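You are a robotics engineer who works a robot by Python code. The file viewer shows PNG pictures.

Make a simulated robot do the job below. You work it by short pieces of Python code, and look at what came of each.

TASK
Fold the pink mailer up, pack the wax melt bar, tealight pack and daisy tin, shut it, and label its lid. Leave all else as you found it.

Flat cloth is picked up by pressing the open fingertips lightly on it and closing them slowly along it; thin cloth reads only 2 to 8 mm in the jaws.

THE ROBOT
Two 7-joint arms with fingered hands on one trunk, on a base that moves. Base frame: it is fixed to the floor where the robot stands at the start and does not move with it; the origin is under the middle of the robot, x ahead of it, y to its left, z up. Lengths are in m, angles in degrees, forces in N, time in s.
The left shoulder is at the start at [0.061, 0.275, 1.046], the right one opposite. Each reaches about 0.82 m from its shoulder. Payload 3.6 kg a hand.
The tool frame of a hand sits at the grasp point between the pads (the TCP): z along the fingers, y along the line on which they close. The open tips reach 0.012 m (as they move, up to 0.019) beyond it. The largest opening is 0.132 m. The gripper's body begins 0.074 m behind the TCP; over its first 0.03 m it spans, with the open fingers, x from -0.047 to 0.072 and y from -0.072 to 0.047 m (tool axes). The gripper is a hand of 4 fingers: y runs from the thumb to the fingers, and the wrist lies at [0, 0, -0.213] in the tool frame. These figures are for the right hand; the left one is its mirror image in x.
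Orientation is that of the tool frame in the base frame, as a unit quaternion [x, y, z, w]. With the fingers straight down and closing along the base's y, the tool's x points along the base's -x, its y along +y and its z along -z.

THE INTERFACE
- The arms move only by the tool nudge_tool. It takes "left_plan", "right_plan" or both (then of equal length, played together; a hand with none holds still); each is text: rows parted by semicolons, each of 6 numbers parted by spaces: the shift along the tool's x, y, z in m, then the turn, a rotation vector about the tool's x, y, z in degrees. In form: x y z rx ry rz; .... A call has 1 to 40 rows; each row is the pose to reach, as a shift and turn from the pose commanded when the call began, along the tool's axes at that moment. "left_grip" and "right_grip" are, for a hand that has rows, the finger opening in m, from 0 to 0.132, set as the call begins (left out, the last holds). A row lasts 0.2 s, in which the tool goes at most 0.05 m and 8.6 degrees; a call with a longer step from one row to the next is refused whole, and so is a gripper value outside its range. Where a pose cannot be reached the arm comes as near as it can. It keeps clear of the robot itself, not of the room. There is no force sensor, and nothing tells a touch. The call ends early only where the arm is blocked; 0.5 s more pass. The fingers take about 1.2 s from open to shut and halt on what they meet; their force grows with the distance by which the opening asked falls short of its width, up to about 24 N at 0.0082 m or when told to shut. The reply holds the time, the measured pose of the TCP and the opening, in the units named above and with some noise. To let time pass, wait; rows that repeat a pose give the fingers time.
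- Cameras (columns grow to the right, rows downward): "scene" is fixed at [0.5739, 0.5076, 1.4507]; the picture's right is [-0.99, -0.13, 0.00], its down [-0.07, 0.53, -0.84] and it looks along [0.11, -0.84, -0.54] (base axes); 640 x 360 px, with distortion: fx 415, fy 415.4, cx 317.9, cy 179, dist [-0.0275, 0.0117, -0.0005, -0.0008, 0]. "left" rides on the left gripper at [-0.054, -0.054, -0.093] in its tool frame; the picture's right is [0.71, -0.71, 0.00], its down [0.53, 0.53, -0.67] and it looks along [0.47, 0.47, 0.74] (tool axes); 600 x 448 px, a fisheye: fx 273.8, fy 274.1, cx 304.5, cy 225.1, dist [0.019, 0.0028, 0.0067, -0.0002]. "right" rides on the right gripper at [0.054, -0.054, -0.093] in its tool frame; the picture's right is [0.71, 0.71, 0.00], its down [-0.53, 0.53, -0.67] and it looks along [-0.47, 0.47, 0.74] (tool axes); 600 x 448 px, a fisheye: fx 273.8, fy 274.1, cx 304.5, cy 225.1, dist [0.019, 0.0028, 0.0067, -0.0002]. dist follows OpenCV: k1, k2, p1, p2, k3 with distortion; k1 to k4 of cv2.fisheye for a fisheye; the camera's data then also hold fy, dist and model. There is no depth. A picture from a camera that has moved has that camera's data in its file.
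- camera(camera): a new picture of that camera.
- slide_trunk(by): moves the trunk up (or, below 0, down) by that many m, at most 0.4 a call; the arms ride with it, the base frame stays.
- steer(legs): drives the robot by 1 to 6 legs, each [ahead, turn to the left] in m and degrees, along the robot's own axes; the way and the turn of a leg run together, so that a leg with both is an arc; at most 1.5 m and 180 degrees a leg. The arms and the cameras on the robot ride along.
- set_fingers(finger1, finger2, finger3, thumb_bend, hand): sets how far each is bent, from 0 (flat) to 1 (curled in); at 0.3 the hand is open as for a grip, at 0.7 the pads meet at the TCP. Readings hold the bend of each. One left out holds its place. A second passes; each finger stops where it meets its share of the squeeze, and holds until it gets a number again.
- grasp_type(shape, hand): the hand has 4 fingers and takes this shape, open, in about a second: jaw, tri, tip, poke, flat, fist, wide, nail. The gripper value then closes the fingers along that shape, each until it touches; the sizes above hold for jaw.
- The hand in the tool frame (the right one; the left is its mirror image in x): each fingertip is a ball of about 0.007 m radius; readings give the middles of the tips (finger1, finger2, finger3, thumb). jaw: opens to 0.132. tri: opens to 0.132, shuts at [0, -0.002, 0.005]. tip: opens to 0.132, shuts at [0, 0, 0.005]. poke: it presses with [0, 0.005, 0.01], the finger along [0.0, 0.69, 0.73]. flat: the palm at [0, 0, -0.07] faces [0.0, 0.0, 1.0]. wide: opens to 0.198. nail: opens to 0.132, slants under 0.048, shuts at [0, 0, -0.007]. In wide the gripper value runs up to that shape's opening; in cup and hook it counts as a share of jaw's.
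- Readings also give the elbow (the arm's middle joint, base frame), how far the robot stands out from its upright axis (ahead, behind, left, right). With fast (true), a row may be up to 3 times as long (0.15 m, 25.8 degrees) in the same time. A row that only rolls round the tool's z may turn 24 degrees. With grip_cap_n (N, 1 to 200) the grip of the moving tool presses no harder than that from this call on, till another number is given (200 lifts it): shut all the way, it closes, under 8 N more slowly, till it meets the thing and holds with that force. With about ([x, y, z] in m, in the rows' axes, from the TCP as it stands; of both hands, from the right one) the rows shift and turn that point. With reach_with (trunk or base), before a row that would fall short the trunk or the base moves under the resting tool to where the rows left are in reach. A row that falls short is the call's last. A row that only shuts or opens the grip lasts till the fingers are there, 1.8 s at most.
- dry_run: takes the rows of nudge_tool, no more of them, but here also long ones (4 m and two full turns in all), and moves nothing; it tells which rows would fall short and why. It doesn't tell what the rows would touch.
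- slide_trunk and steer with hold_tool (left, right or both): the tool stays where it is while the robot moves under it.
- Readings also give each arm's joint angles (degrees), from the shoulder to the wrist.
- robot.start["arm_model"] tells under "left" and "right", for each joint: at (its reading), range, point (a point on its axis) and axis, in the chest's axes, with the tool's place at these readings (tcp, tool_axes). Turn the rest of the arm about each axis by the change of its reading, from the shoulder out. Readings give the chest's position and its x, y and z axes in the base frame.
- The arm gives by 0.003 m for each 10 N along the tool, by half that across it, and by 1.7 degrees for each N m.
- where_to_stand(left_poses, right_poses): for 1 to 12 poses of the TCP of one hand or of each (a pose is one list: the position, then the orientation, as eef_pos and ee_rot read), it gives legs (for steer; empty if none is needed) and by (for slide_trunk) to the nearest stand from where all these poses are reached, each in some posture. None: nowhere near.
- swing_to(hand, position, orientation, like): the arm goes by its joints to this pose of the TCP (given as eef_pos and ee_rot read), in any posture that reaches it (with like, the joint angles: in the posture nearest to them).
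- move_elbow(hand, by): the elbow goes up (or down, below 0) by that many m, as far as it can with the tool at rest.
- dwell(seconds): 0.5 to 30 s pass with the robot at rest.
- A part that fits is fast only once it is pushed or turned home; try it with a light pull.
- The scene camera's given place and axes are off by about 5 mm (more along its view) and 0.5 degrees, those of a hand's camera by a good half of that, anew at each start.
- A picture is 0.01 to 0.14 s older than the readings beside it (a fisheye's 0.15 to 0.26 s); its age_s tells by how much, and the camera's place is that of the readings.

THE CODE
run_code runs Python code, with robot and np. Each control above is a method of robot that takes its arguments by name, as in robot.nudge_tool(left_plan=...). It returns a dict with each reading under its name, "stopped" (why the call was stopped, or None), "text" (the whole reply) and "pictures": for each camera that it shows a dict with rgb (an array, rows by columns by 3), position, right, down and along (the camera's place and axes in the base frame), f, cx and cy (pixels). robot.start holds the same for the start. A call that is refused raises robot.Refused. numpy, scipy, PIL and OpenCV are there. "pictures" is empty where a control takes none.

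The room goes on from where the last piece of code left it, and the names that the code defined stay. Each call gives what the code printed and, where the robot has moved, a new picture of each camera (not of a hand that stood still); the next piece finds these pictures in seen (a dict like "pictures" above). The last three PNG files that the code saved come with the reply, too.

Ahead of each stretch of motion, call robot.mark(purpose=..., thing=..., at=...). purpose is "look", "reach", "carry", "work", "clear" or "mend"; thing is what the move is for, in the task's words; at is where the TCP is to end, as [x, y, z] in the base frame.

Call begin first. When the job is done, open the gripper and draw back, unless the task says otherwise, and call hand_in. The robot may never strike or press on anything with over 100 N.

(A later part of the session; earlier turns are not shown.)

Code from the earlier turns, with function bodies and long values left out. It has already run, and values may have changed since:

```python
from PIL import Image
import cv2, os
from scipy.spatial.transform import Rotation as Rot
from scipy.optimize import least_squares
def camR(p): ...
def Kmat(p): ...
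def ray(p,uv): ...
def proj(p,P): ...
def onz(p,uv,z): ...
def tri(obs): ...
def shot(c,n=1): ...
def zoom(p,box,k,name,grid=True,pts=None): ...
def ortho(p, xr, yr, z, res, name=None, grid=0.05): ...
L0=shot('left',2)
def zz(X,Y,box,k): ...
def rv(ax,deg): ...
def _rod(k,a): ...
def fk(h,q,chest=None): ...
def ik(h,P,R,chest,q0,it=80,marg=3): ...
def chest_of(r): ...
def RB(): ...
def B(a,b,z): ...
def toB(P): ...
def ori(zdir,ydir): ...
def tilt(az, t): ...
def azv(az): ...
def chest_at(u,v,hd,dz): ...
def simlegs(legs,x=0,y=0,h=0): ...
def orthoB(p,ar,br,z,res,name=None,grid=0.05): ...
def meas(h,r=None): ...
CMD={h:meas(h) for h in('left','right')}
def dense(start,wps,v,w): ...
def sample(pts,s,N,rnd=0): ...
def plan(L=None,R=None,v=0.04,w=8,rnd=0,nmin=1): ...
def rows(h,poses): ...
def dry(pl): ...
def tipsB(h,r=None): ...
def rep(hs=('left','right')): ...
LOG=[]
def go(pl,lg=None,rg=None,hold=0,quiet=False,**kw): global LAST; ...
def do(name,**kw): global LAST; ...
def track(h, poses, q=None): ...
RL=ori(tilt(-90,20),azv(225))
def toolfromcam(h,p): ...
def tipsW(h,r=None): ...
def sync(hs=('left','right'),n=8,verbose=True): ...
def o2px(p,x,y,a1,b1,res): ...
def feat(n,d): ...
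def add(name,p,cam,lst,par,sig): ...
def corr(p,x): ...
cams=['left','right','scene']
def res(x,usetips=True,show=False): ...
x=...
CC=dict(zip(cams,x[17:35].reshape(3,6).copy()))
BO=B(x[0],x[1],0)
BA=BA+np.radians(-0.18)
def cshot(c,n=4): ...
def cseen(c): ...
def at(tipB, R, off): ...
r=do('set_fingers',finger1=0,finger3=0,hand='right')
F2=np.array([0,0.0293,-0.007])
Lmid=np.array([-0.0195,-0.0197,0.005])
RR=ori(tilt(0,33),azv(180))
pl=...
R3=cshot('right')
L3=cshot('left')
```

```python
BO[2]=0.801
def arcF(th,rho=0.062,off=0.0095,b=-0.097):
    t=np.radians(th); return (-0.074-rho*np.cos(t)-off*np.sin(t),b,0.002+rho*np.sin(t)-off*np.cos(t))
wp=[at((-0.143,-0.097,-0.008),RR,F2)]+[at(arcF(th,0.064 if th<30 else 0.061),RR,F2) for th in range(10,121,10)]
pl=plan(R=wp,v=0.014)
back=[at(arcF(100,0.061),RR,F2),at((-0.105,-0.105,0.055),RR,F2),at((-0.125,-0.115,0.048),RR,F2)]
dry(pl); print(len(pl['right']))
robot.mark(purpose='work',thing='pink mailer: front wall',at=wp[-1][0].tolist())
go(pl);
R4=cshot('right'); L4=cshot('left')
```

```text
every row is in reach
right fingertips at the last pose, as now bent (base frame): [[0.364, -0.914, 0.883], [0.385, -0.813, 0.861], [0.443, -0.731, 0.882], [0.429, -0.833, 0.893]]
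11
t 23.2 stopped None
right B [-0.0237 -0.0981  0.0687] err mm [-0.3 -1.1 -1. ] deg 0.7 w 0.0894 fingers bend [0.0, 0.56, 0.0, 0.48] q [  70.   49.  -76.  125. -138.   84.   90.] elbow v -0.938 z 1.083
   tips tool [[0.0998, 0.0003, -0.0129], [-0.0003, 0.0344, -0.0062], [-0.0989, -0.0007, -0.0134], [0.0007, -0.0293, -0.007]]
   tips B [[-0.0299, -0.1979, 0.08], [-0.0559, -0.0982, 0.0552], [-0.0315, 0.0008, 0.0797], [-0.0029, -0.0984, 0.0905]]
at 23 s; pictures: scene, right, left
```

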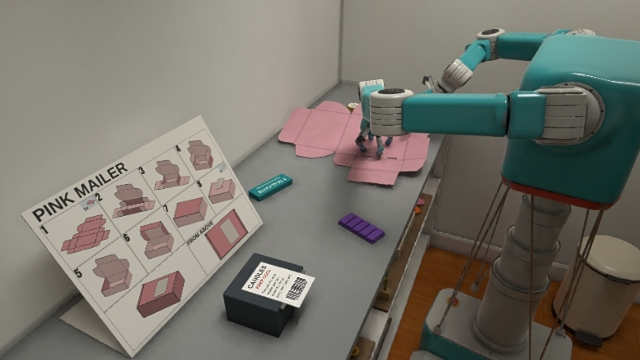

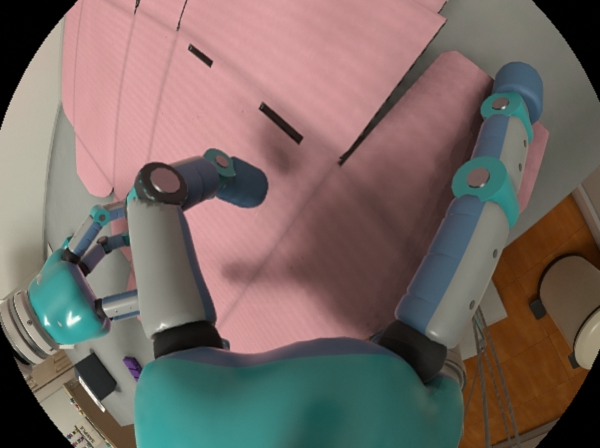

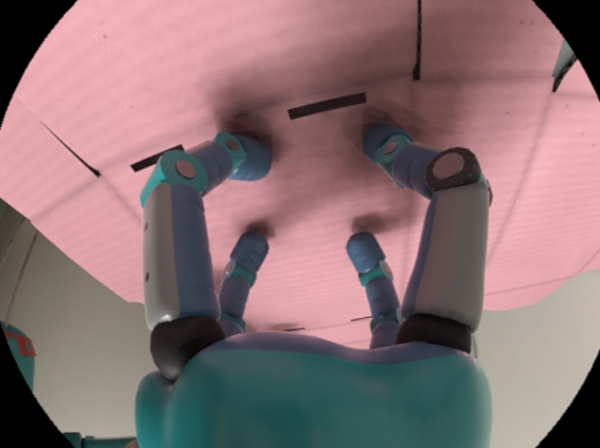

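```python
rep()
S4=cshot('scene',6)
zoom(S4,(270,70,470,200),7,'a.png')
zoom(R4,(0,0,600,448),2,'b.png')
zoom(L4,(0,0,600,448),2,'c.png')
```

```text
t 23.2 stopped None
left B [0.0399 0.0708 0.0296] err mm [4.8 1.1 9.9] deg 0.9 w 0.0613 jaw bend [0.56, 0.5, 0.5, 0.51] q [ 80.  29. -80.  76. -86.  60. 105.] elbow v -0.183 z 1.094
   tips tool [[-0.0307, 0.0001, 0.0037], [0.0003, 0.0395, 0.005], [0.0389, -0.0004, 0.0049], [0.0015, -0.0368, 0.005]]
   tips B [[0.0188, 0.0904, 0.0183], [0.0114, 0.0432, 0.0336], [0.067, 0.0429, 0.0348], [0.0677, 0.092, 0.0172]]
right B [-0.0237 -0.0981  0.0687] err mm [-0.3 -1.1 -1. ] deg 0.7 w 0.0894 fingers bend [0.0, 0.56, 0.0, 0.48] q [  70.   49.  -76.  125. -138.   84.   90.] elbow v -0.938 z 1.083
   tips tool [[0.0998, 0.0003, -0.0129], [-0.0003, 0.0344, -0.0062], [-0.0989, -0.0007, -0.0134], [0.0007, -0.0293, -0.007]]
   tips B [[-0.0299, -0.1979, 0.08], [-0.0559, -0.0982, 0.0552], [-0.0315, 0.0008, 0.0797], [-0.0029, -0.0984, 0.0905]]
at 23 s; pictures: a.png, b.png, c.png
```

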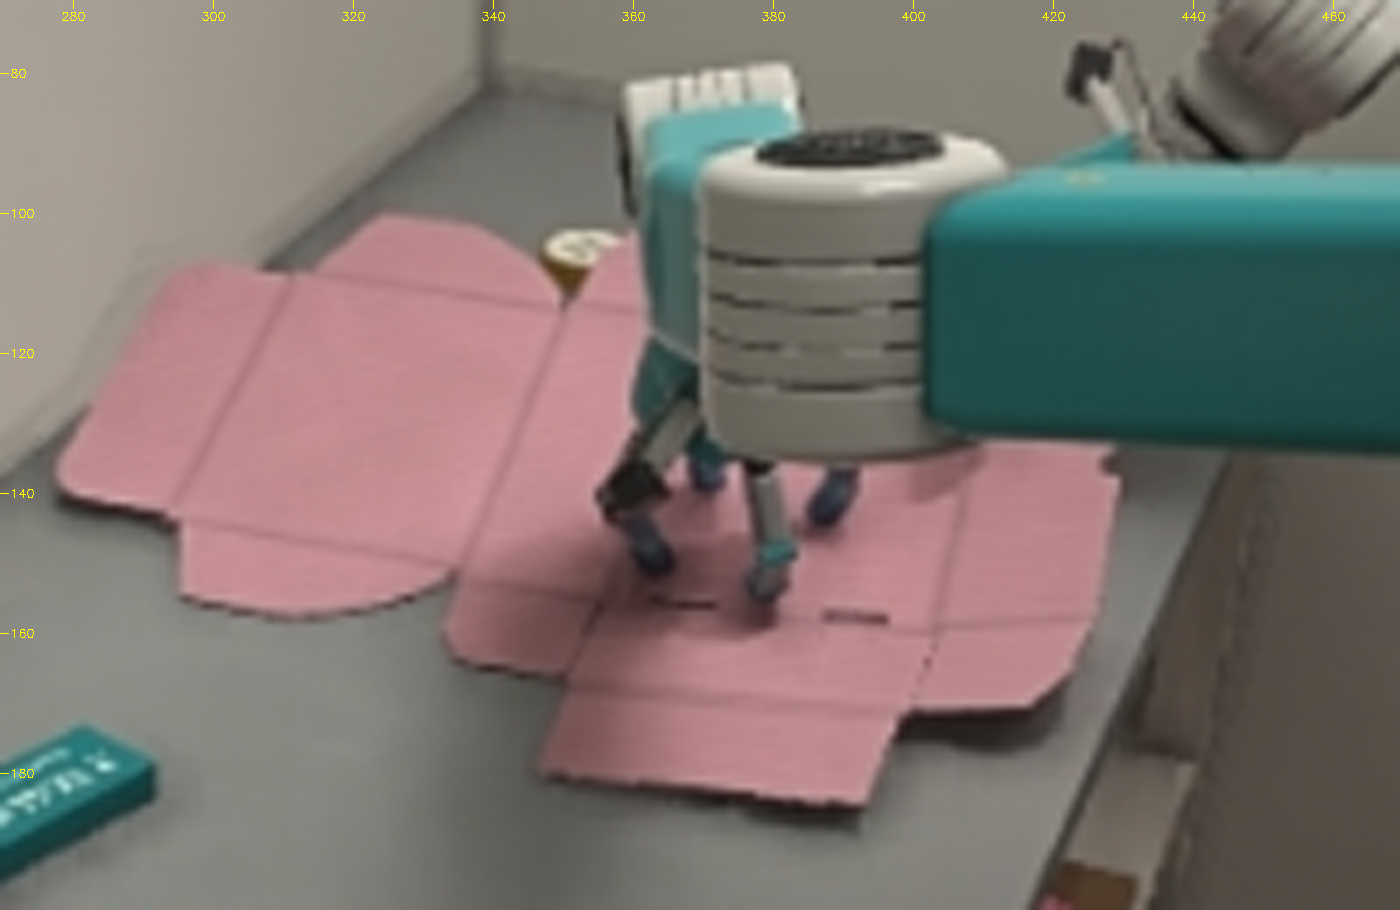

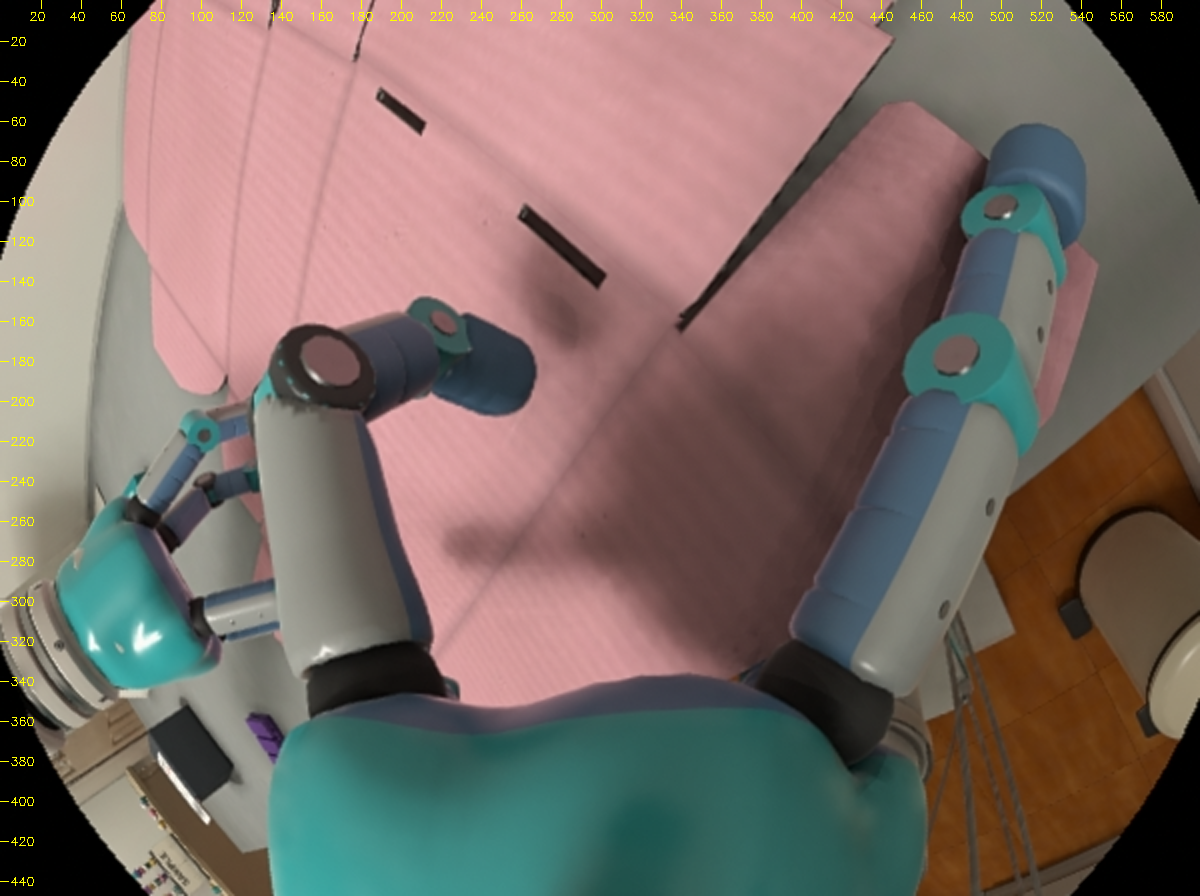

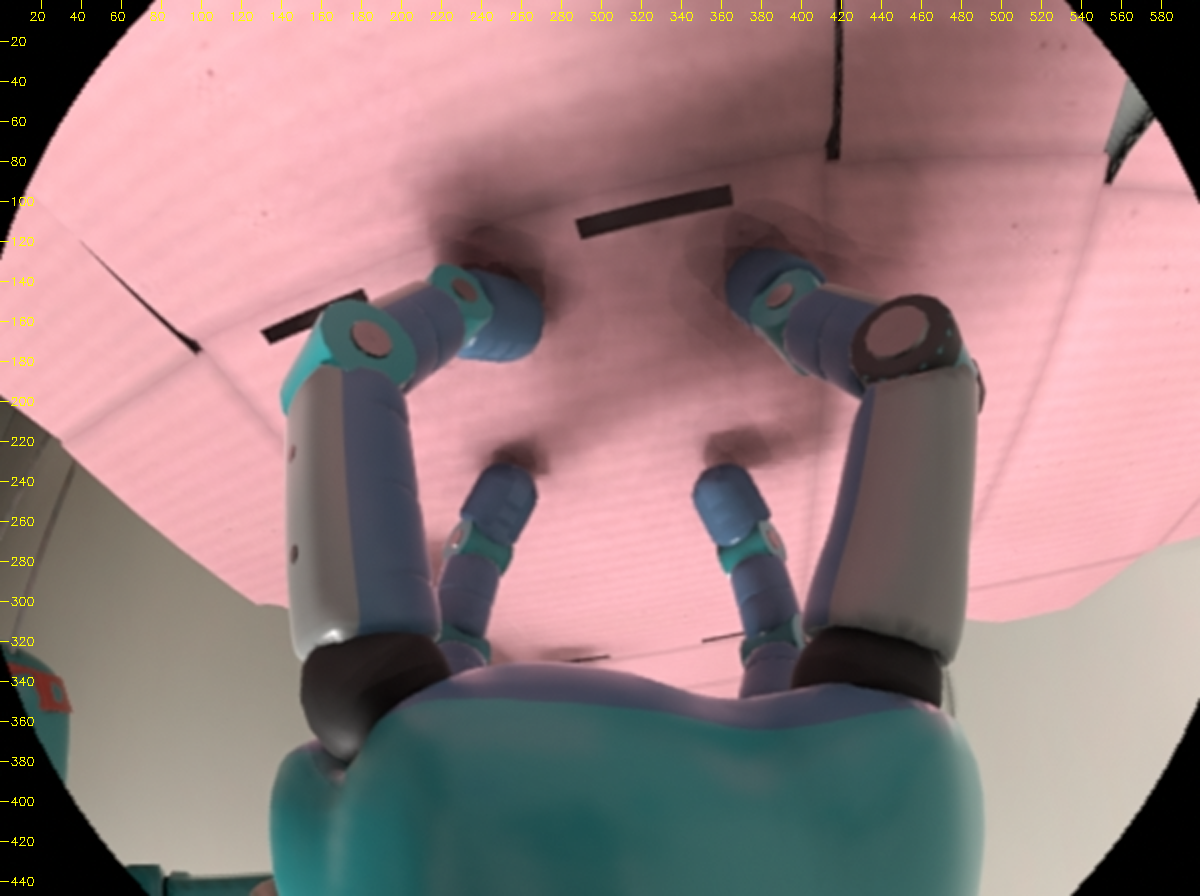

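```python
for r in LOG[-3:]: print(r['clock'],r['chest position'],r['chest axes'][0],r['left_joint angles'],r['left_eef_pos'])
# jointed model of the blank; flat coordinates (a,b) on its top face
HA,HB=0.0742,0.1163; FA=0.1453; WB=0.1128; R1B,R2B=0.1872,0.1950; IB=0.263; LB=0.1040; TA=0.2895; TE=0.355
def mir(poly): return [(a,-b) for a,b in poly]
def fl(poly): return [(-a,b) for a,b in poly]
ear=[(0.0775,WB),(0.0775,0.179),(0.081,0.1829),(0.1278,0.1829),(0.1407,0.158),(0.1435,WB)]
dust=[(0.148,LB),(0.152,0.121),(0.165,0.137),(0.185,0.154),(0.212,0.167),(0.2613,0.167),(0.283,LB)]
PAN={'base':(None,None,None,[(HA,HB),(HA,-HB),(-HA,-HB),(-HA,HB)]),
'F':('base',(-HA,0),(0,1),[(-HA,WB),(-FA,WB),(-FA,-WB),(-HA,-WB)]),
'K':('base',(HA,0),(0,-1),[(HA,WB),(FA,WB),(FA,-WB),(HA,-WB)]),
'FL':('F',(0,WB),(1,0),fl(ear)),'FR':('F',(0,-WB),(-1,0),mir(fl(ear))),'KL':('K',(0,WB),(1,0),ear),'KR':('K',(0,-WB),(-1,0),mir(ear)),
'lid':('K',(FA,0),(0,-1),[(FA,LB),(TA,LB),(TA,-LB),(FA,-LB)]),
'T':('lid',(TA,0),(0,-1),[(TA,0.101),(0.343,0.100),(TE,0.088),(TE,-0.088),(0.343,-0.100),(TA,-0.101)]),
'DL':('lid',(0,LB),(1,0),dust),'DR':('lid',(0,-LB),(-1,0),mir(dust))}
for s_,sg in(('L',1),('R',-1)):
    PAN['O'+s_]=('base',(0,sg*HB),(sg,0),[(0.0755,sg*HB),(0.0755,sg*R1B),(-0.0755,sg*R1B),(-0.0755,sg*HB)])
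    PAN['S'+s_]=('O'+s_,(0,sg*R1B),(sg,0),[(0.072,sg*R1B),(0.072,sg*R2B),(-0.072,sg*R2B),(-0.072,sg*R1B)])
    PAN['I'+s_]=('S'+s_,(0,sg*R2B),(sg,0),[(0.0715,sg*R2B),(0.0686,sg*IB),(-0.0686,sg*IB),(-0.0715,sg*R2B)])
def pT(st,n):
    if n=='base':
        return Rot.from_rotvec(np.radians([st.get('rx',0),st.get('ry',0),0])).as_matrix()@rv([0,0,1],st.get('yaw',0)),np.array([st.get('a',0),st.get('b',0),st.get('z',0.002)])
    par,p,ax,_=PAN[n]; R,t=pT(st,par); Ri=rv([*ax,0],st.get(n,0)); p=np.array([*p,0])
    return R@Ri,t+R@(p-Ri@p)
def mp(st,n,a,b,h=0):
    R,t=pT(st,n); return R@np.array([a,b,h])+t
def mW(st,n,a,b,h=0): return B(*mp(st,n,a,b,h))
def overlay(p,st,box,k,name,only=None,tips=True):
    x0,y0,x1,y1=box
    im=np.ascontiguousarray(cv2.resize(p['rgb'][y0:y1,x0:x1],None,fx=k,fy=k,interpolation=cv2.INTER_CUBIC))
    polys=[(n,v[3]) for n,v in PAN.items() if only is None or n in only]
    if only is None or 'base' in only: polys+=[('base',[(sa*0.024,sb*0.107),(sa*0.055,sb*0.107),(sa*0.055,sb*0.1118),(sa*0.024,sb*0.1118)]) for sa in(1,-1) for sb in(1,-1)]
    for n,poly in polys:
        V=np.array([mW(st,n,*v) for v in poly+[poly[0]]])
        P=np.concatenate([np.linspace(u,w,max(2,int(np.linalg.norm(u-w)/0.003))) for u,w in zip(V,V[1:])])
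        ok=((P-p['position'])@p['along'])/np.linalg.norm(P-p['position'],axis=1)>0.2
        for u,v in (proj(p,P[ok])-[x0,y0]+.5)*k if ok.any() else []:
            if abs(u)<5000 and abs(v)<5000: cv2.circle(im,(int(u),int(v)),1,(0,255,0),-1)
    st_=10 if (x1-x0)<=160 else 20
    for x_ in range((x0//st_+1)*st_,x1,st_):
        X=int((x_-x0+.5)*k); cv2.line(im,(X,0),(X,8),(255,255,0),1); cv2.putText(im,str(x_),(X-12,20),0,.35,(255,255,0),1)
    for y_ in range((y0//st_+1)*st_,y1,st_):
        Y=int((y_-y0+.5)*k); cv2.line(im,(0,Y),(8,Y),(255,255,0),1); cv2.putText(im,str(y_),(10,Y+4),0,.35,(255,255,0),1)
    Image.fromarray(im).save(name)
def fit(st,keys,obs,show=True):
    # obs: (picture, panel, a, b, pixel) or (picture, panel, (a0,b0), (a1,b1), pixel) for a point on an edge
    sc=np.array([0.001 if k in('a','b','z') else 1 for k in keys])
    def f(x):
        s={**st,**dict(zip(keys,x*sc))}; o=[]
        for p,n,a,b,uv in obs:
            if np.ndim(a)==0: o.append(proj(p,mW(s,n,a,b))[0]-uv)
            else:
                nn=np.cross(mW(s,n,*a)-p['position'],mW(s,n,*b)-p['position']); nn/=np.linalg.norm(nn)
                o.append([p['f']*(ray(p,uv)[0]@nn),0])
        return np.r_[np.concatenate(o),0.01*(x-x0)]
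    x0=np.array([st.get(k,0.002 if k=='z' else 0) for k in keys])/sc
    s=least_squares(f,x0); out={**st,**dict(zip(keys,s.x*sc))}
    if show: print({k:round(float(out[k]),4 if k in('a','b','z') else 1) for k in keys},'res',np.linalg.norm(s.fun[:2*len(obs)].reshape(-1,2),axis=1).round(1))
    return out
z2=lambda X,Y:zz(X,Y,(0,0),2)
zs=lambda X,Y:zz(X,Y,(270,70),7)
sb=0.1094
obs=[(R4,'base',-0.024,-sb,z2(520,210.5)),(R4,'base',-0.055,-sb,z2(602.5,281)),(R4,'base',0.055,-sb,z2(379,94)),(R4,'base',0.024,-sb,z2(423,128)),
(L4,'base',0.024,sb,z2(578.5,229)),(L4,'base',0.055,sb,z2(731.5,195)),(L4,'base',-0.055,sb,z2(265,337)),(L4,'base',-0.024,sb,z2(364,295)),
(S4,'base',-0.0395,sb,zs(855,616)),(S4,'base',0.0395,sb,zs(686,604)),(S4,'F',-0.1453,0,zs(1118,465)),(S4,'F',-0.1453,WB,zs(1097,617)),(S4,'FL',-0.1278,0.1829,zs(1032,708)),
(S4,'IL',0.0686,IB,zs(537,770)),(S4,'IL',-0.0686,IB,zs(867,803)),(S4,'DL',0.2613,0.167,zs(180,595)),(S4,'lid',TA,LB,zs(176,513)),(S4,'lid',TA,-LB,zs(293,274)),(S4,'lid',FA,-LB,zs(564,310)),(S4,'KL',0.1278,0.1829,zs(449,655)),
(R4,'FR',-0.1278,-0.1829,z2(1098,265)),(R4,'FR',-0.081,-0.1829,z2(912,102)),(R4,'OR',-0.0755,-R1B,z2(892,40))]
st4=fit({},['a','b','z','yaw','rx','ry','F','K','lid','FL','FR','OL','OR','DL','KL'],obs)
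overlay(S4,st4,(270,70,470,200),7,'a.png'); overlay(R4,st4,(0,0,600,448),2,'b.png')
for n,a,b in[('F',-FA,-0.097),('IL',0.068,IB),('IL',-0.068,IB),('DL',0.26,0.167),('DL',0.21,0.167),('T',TE,0.088),('T',TE,-0.088),('KL',0.128,0.183),('FL',-0.128,0.183),('base',0.06,0.09),('base',0.01,0.09),('base',0.06,HB),('IR',0,-IB)]: print(n,a,b,mp(st4,n,a,b).round(4))
```

```text
18.3 [0.0677, -0.4993, 1.1247] [0.9054, -0.4228, -0.0383] [81.8, 28.6, -79.8, 76.8, -85.4, 61.8, 106.7] [0.5239, -0.7057, 0.8478]
20.6 [0.0669, -0.498, 1.1224] [0.9054, -0.4228, -0.0384] [79.7, 29.4, -80.6, 76.6, -86.2, 60.5, 105.1] [0.5296, -0.6936, 0.8255]
23.2 [0.0655, -0.4981, 1.124] [0.9055, -0.4228, -0.0373] [80.0, 29.4, -80.5, 76.0, -86.5, 60.5, 104.7] [0.5347, -0.6951, 0.8306]
{'a': 0.0358, 'b': -0.0043, 'z': 0.0323, 'yaw': 12.5, 'rx': -13.8, 'ry': 2.7, 'F': 9.2, 'K': 6.2, 'lid': 1.7, 'FL': 10.2, 'FR': -12.2, 'OL': 13.5, 'OR': -2.1, 'DL': 10.1, 'KL': 15.1} res [0.5 1.1 1.  1.2 1.  1.  1.2 2.4 0.4 0.9 0.6 0.9 0.8 1.  1.1 0.1 1.3 1.
 0.2 0.5 0.1 0.4 1.4]
F -0.1453 -0.097 [-0.0829 -0.1232  0.0788]
IL 0.068 0.263 [0.0464 0.2636 0.0014]
IL -0.068 0.263 [-0.0861  0.2359  0.0145]
DL 0.26 0.167 [0.251  0.214  0.0038]
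DL 0.21 0.167 [0.2025 0.2022 0.002 ]
T 0.355 0.088 [0.3615 0.1599 0.0138]
T 0.355 -0.088 [ 0.4004 -0.0072  0.0529]
KL 0.128 0.183 [0.1195 0.1985 0.0032]
FL -0.128 0.183 [-0.1255  0.1478  0.0242]
base 0.06 0.09 [0.0743 0.0934 0.0065]
base 0.01 0.09 [0.0256 0.0832 0.0113]
base 0.06 0.1163 [0.0685 0.1184 0.0006]
IR 0 -0.263 [ 0.0936 -0.2552  0.0855]
at 23 s; pictures: a.png, b.png
```

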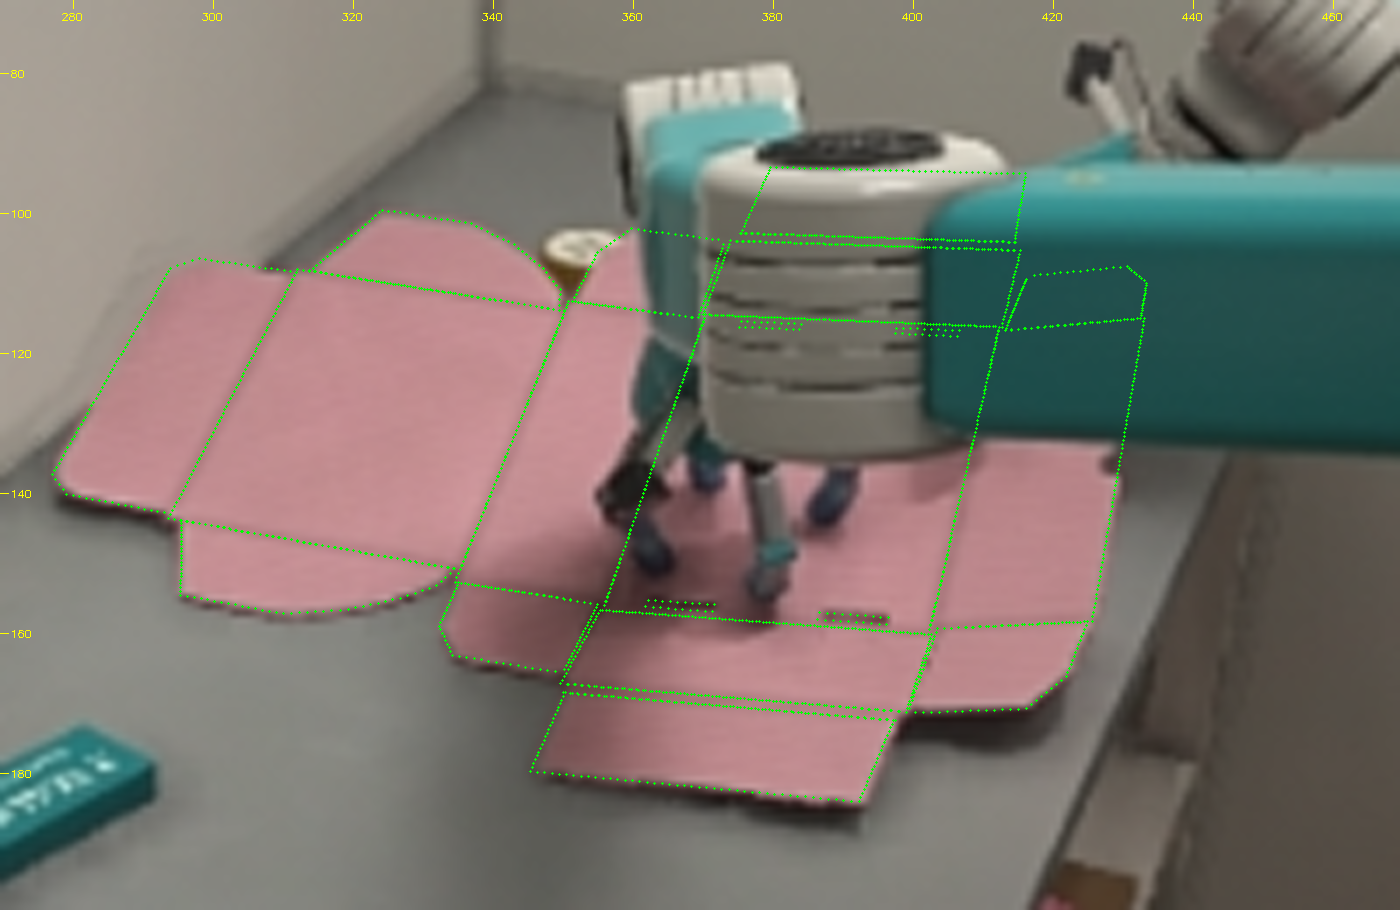

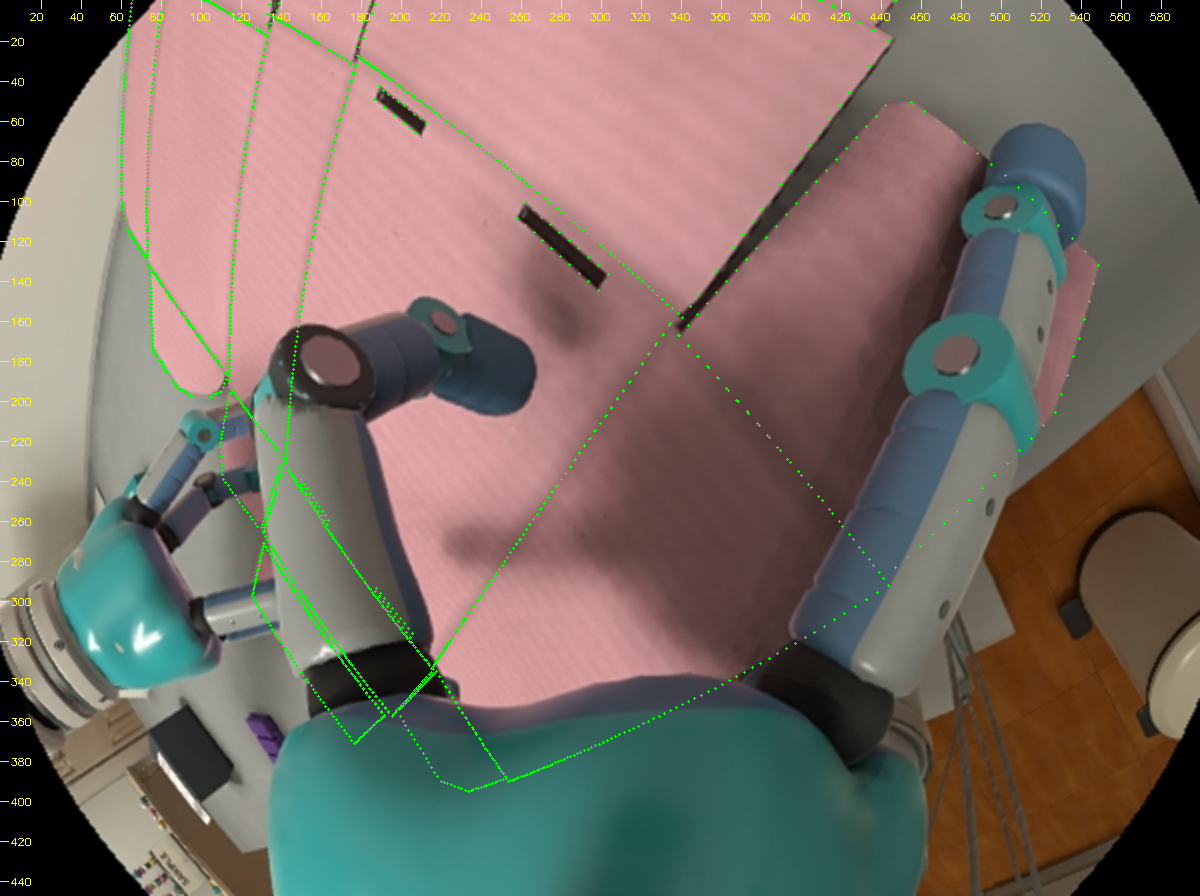

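```python
robot.mark(purpose='mend',thing='pink mailer',at=B(-0.065,-0.10,0.027).tolist())
RL=ori(tilt(0,0),azv(230))
P0,R0_=CMD['left']
pl=plan(L=[(P0+[0,0,0.022],R0_),(B(0.04,0.055,0.055),RL)],R=[at((-0.066,-0.098,0.045),RR,F2),at((-0.098,-0.10,0.015),RR,F2)],v=0.012,w=5)
dry(pl); go(pl);
```

```text
every row is in reach
left fingertips at the last pose, as now bent (base frame): [[0.515, -0.682, 0.853], [0.494, -0.727, 0.851], [0.546, -0.744, 0.851], [0.562, -0.693, 0.851]]
right fingertips at the last pose, as now bent (base frame): [[0.321, -0.898, 0.837], [0.338, -0.796, 0.813], [0.399, -0.715, 0.837], [0.386, -0.817, 0.848]]
t 25.9 stopped None
left B [0.0402 0.0557 0.055 ] err mm [ 0.2  0.7 -0. ] deg 0.3 w 0.0653 jaw bend [0.5, 0.5, 0.5, 0.5] q [ 91.  16. -86.  62. -85.  78. 115.] elbow v -0.267 z 1.129
   tips tool [[-0.0403, -0.0001, 0.0052], [0.0003, 0.0395, 0.005], [0.0389, -0.0004, 0.0049], [0.0004, -0.0389, 0.005]]
   tips B [[0.0094, 0.0817, 0.0497], [0.0152, 0.0252, 0.0498], [0.0704, 0.0311, 0.0502], [0.0655, 0.0853, 0.0502]]
right B [-0.0681 -0.0995  0.0242] err mm [ 1.5  0.5 -0.9] deg 0.2 w 0.0873 fingers bend [0.01, 0.6, 0.0, 0.49] q [  63.   48.  -80.  130. -148.   87.   96.] elbow v -0.937 z 1.047
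   tips tool [[0.0982, -0.0004, -0.0107], [0.0004, 0.0286, -0.0059], [-0.0989, -0.0007, -0.0134], [0.0007, -0.0293, -0.007]]
   tips B [[-0.0733, -0.1977, 0.0332], [-0.0953, -0.0999, 0.0136], [-0.0751, -0.0006, 0.036], [-0.0473, -0.1001, 0.046]]
at 26 s; pictures: scene, right, left
```

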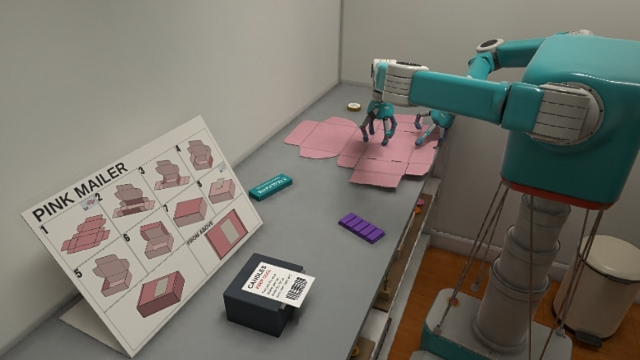

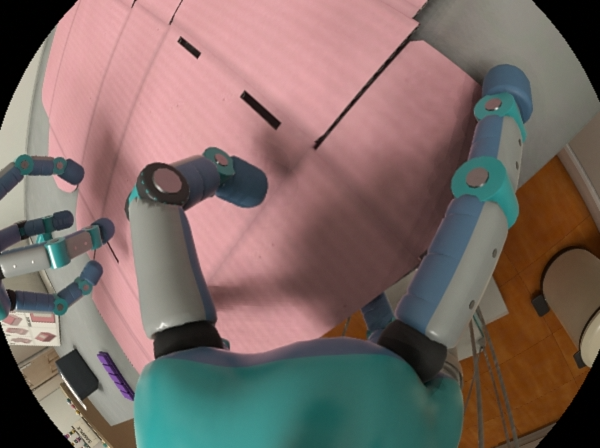

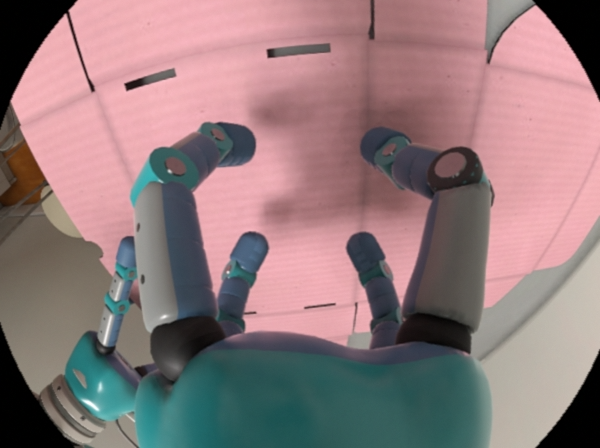

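```python
def shots(n=4): return cshot('scene',6),cshot('left',n),cshot('right',n)
S5,L5,R5=shots()
zoom(S5,(270,70,470,200),7,'a.png')
zoom(R5,(0,0,600,448),2,'b.png')
zoom(L5,(0,0,600,448),2,'c.png')
```

```text
at 26 s; pictures: a.png, b.png, c.png
```

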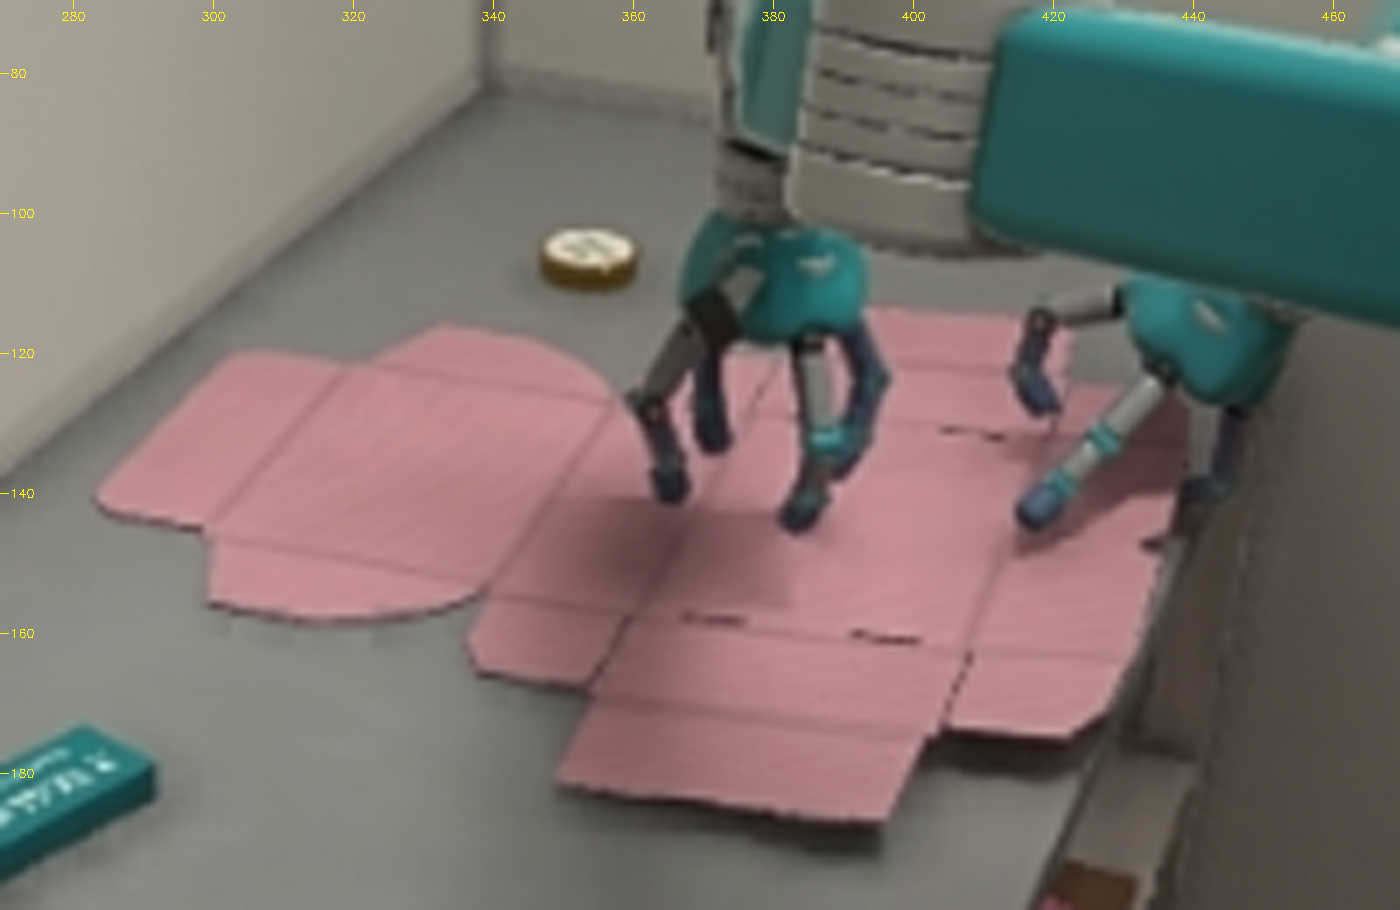

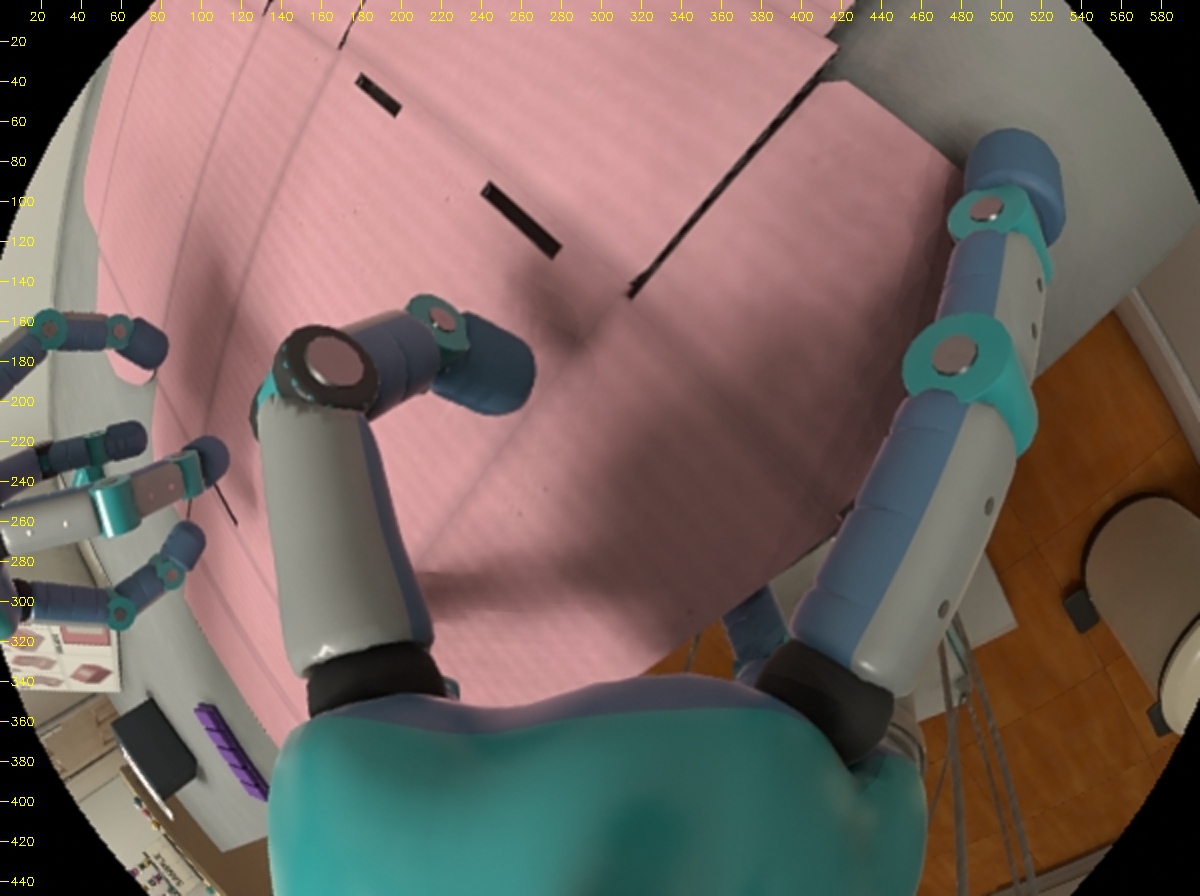

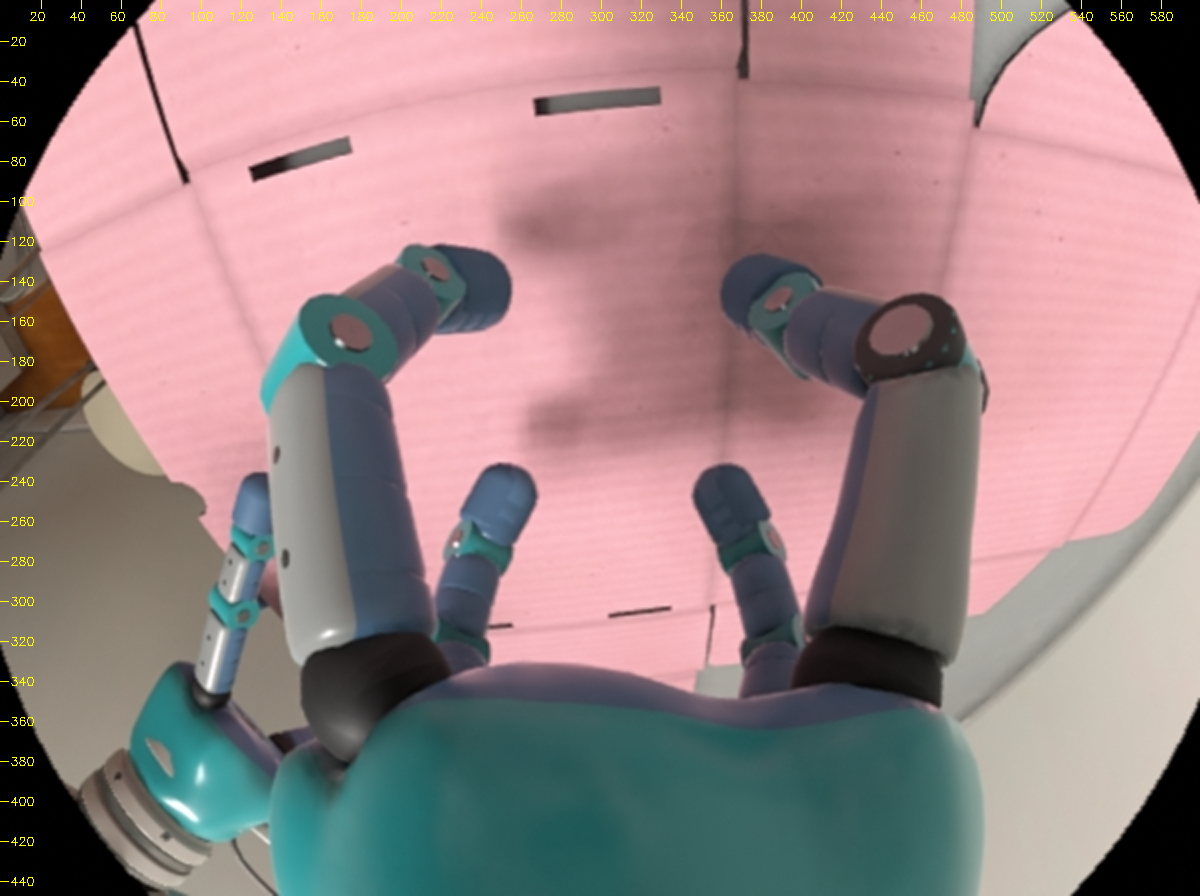

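```python
obs=[(R5,'base',-0.024,-sb,z2(486,187)),(R5,'base',-0.055,-sb,z2(557,253)),(R5,'base',0.055,-sb,z2(359,77)),(R5,'base',0.024,-sb,z2(399,112)),
(L5,'base',0.024,sb,z2(535,107)),(L5,'base',0.055,sb,z2(661,95)),(L5,'base',-0.055,sb,z2(251,175)),(L5,'base',-0.024,sb,z2(351,144)),(L5,'base',0.024,-sb,z2(609,616)),(L5,'base',0.055,-sb,z2(671,608)),
(L5,'F',-FA,WB,z2(41,250)),(L5,'F',-FA,0.0105,z2(167,481)),(R5,'F',-FA,-WB,z2(836,520)),
(S5,'base',-0.0395,sb,zs(886,638)),(S5,'base',0.0395,sb,zs(714,619)),(S5,'F',-0.1453,0,zs(1162,543)),(S5,'FL',-0.1278,0.1829,zs(1068,737)),
(S5,'IL',0.0686,IB,zs(555,778)),(S5,'IL',-0.0686,IB,zs(886,821)),(S5,'DL',0.2613,0.167,zs(207,601)),(S5,'lid',TA,LB,zs(207,528)),(S5,'lid',TA,-LB,zs(350,365)),(S5,'lid',FA,-LB,zs(613,404)),(S5,'KL',0.1278,0.1829,zs(478,671)),
(S5,'IR',-0.0686,-IB,zs(1070,318)),(S5,'DR',0.2613,-0.167,zs(442,323)),
(R5,'FR',-0.081,-0.1829,z2(847,80)),(R5,'OR',-0.0755,-R1B,z2(838,48))]
st5=fit({},['a','b','z','yaw','rx','ry','F','K','lid','FL','FR','OL','OR','DL','KL','DR'],obs)
overlay(S5,st5,(270,70,470,200),7,'a.png')
for n,a,b in[('F',-FA,-0.097),('IL',0.068,IB),('IL',-0.068,IB),('DL',0.26,0.167),('DL',0.21,0.167),('T',TE,0.088),('T',TE,-0.088),('KL',0.128,0.183),('FL',-0.128,0.183),('base',0.074,0.116),('base',0.074,-0.116),('base',-0.074,HB),('base',-0.074,-HB),('IR',0,-IB),('lid',FA,0),('lid',TA,0)]: print(n,a,b,mp(st5,n,a,b).round(4))
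```

```text
{'a': 0.0109, 'b': 0.0025, 'z': 0.0102, 'yaw': 9.8, 'rx': -1.4, 'ry': 4.9, 'F': 1.6, 'K': 2.8, 'lid': 3.0, 'FL': 2.0, 'FR': -2.6, 'OL': 1.9, 'OR': -0.7, 'DL': 2.0, 'KL': 1.9, 'DR': -0.5} res [0.4 0.7 0.1 0.5 0.2 0.2 0.7 0.3 0.2 0.4 1.4 2.5 2.3 0.3 0.7 0.3 0.8 0.9
 0.8 0.1 0.9 0.9 0.1 0.6 0.9 0.1 1.  1. ]
F -0.1453 -0.097 [-0.1149 -0.1176  0.026 ]
IL 0.068 0.263 [0.0333 0.2732 0.0068]
IL -0.068 0.263 [-0.1002  0.2502  0.0189]
DL 0.26 0.167 [0.2383 0.2112 0.0029]
DL 0.21 0.167 [0.189  0.2027 0.0023]
T 0.355 0.088 [0.3454 0.1496 0.0026]
T 0.355 -0.088 [ 0.3754 -0.0238  0.0041]
KL 0.128 0.183 [0.1056 0.2045 0.0023]
FL -0.128 0.183 [-0.1455  0.1612  0.0239]
base 0.074 0.116 [0.0638 0.1293 0.0026]
base 0.074 -0.116 [ 0.1034 -0.0993  0.0046]
base -0.074 0.1163 [-0.0815  0.1046  0.0158]
base -0.074 -0.1163 [-0.0419 -0.1246  0.0178]
IR 0 -0.263 [ 0.0556 -0.2567  0.0107]
lid 0.1453 0 [0.1538 0.0271 0.0008]
lid 0.2895 0 [0.2958 0.0517 0.0026]
at 26 s; pictures: a.png
```

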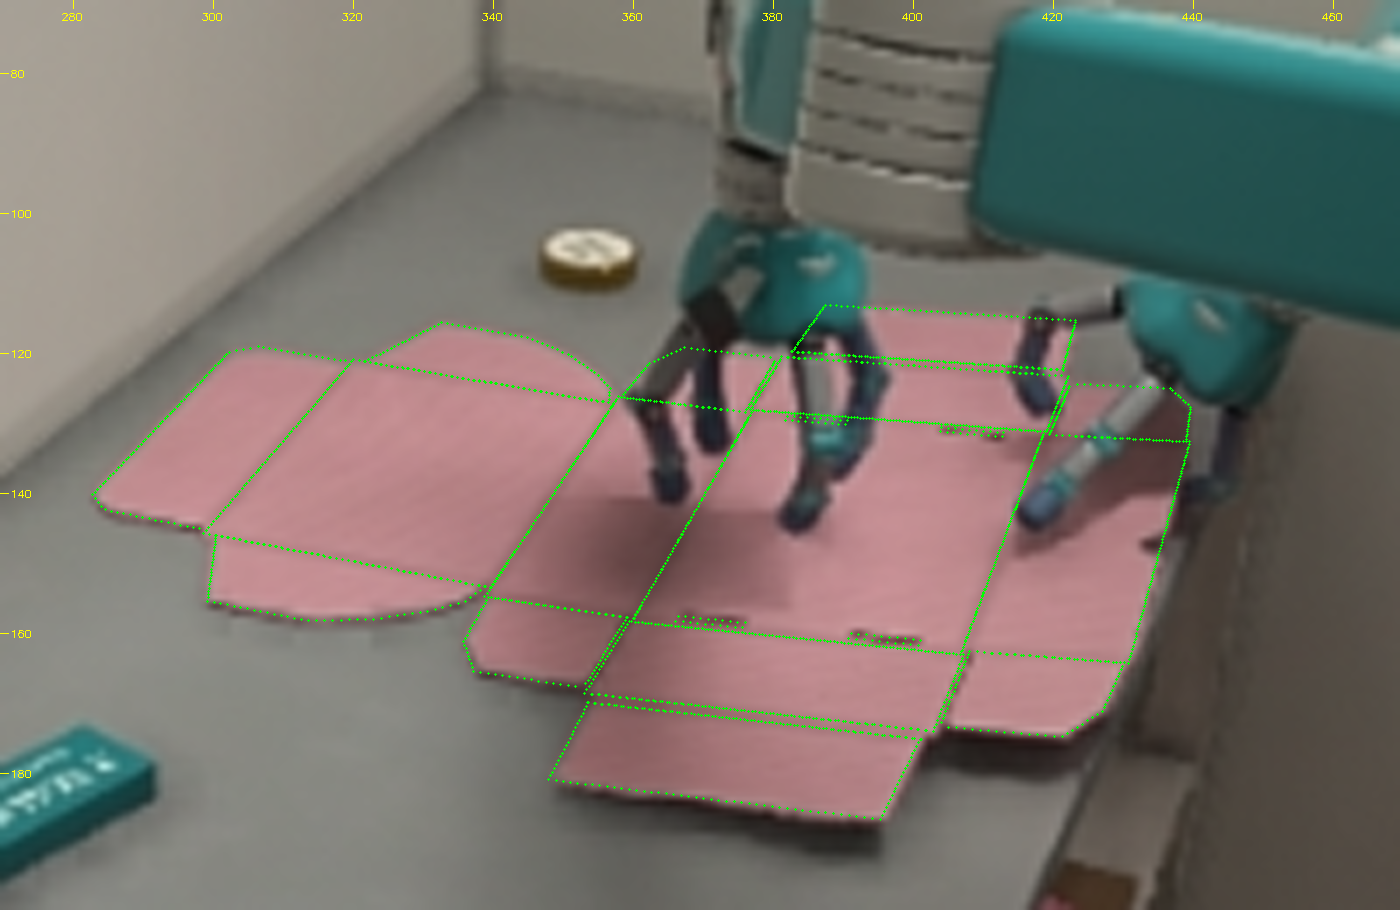

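```python
def capt(h,p,praw,uv,axis,val):
    P,R=toolfromcam(h,praw); o=R.T@(p['position']-P); d=R.T@ray(p,uv)[0]
    return (o+d*(val-o[axis])/d[axis]).round(4)
Lraw=shot('left'); Rraw=shot('right')
for w_ in(0.0085,):
    print('L thumb', capt('left',L5,Lraw,z2(902,328),0,-w_), capt('left',L5,Lraw,z2(778,297),0,-w_+.001))
    print('L f1', capt('left',L5,Lraw,z2(350,331),1,-w_), capt('left',L5,Lraw,z2(434,268),1,-w_+.001))
    print('R thumb', capt('right',R5,Rraw,z2(334,360),0,w_), capt('right',R5,Rraw,z2(442,319),0,w_-.001))
    print('R f1', capt('right',R5,Rraw,z2(955,354),1,-w_), capt('right',R5,Rraw,z2(986,209),1,-w_+.001))
    print('L0 open', capt('left',corr(L0,CC['left']),L0,(161,162),1,-w_), capt('left',corr(L0,CC['left']),L0,(171,106),1,-w_+.001))
```

```text
L thumb [-0.0085 -0.0577 -0.0411] [-0.0075 -0.0455 -0.0153]
L f1 [-0.0548 -0.0085 -0.0389] [-0.0501 -0.0075 -0.0107]
R thumb [ 0.0085 -0.0578 -0.0386] [ 0.0075 -0.0466 -0.0121]
R f1 [ 0.0677 -0.0085 -0.0481] [ 0.0868 -0.0075 -0.0271]
L0 open [-0.0579 -0.0085 -0.0411] [-0.0678 -0.0075 -0.0146]
at 26 s; pictures: none, as the robot has not moved
```

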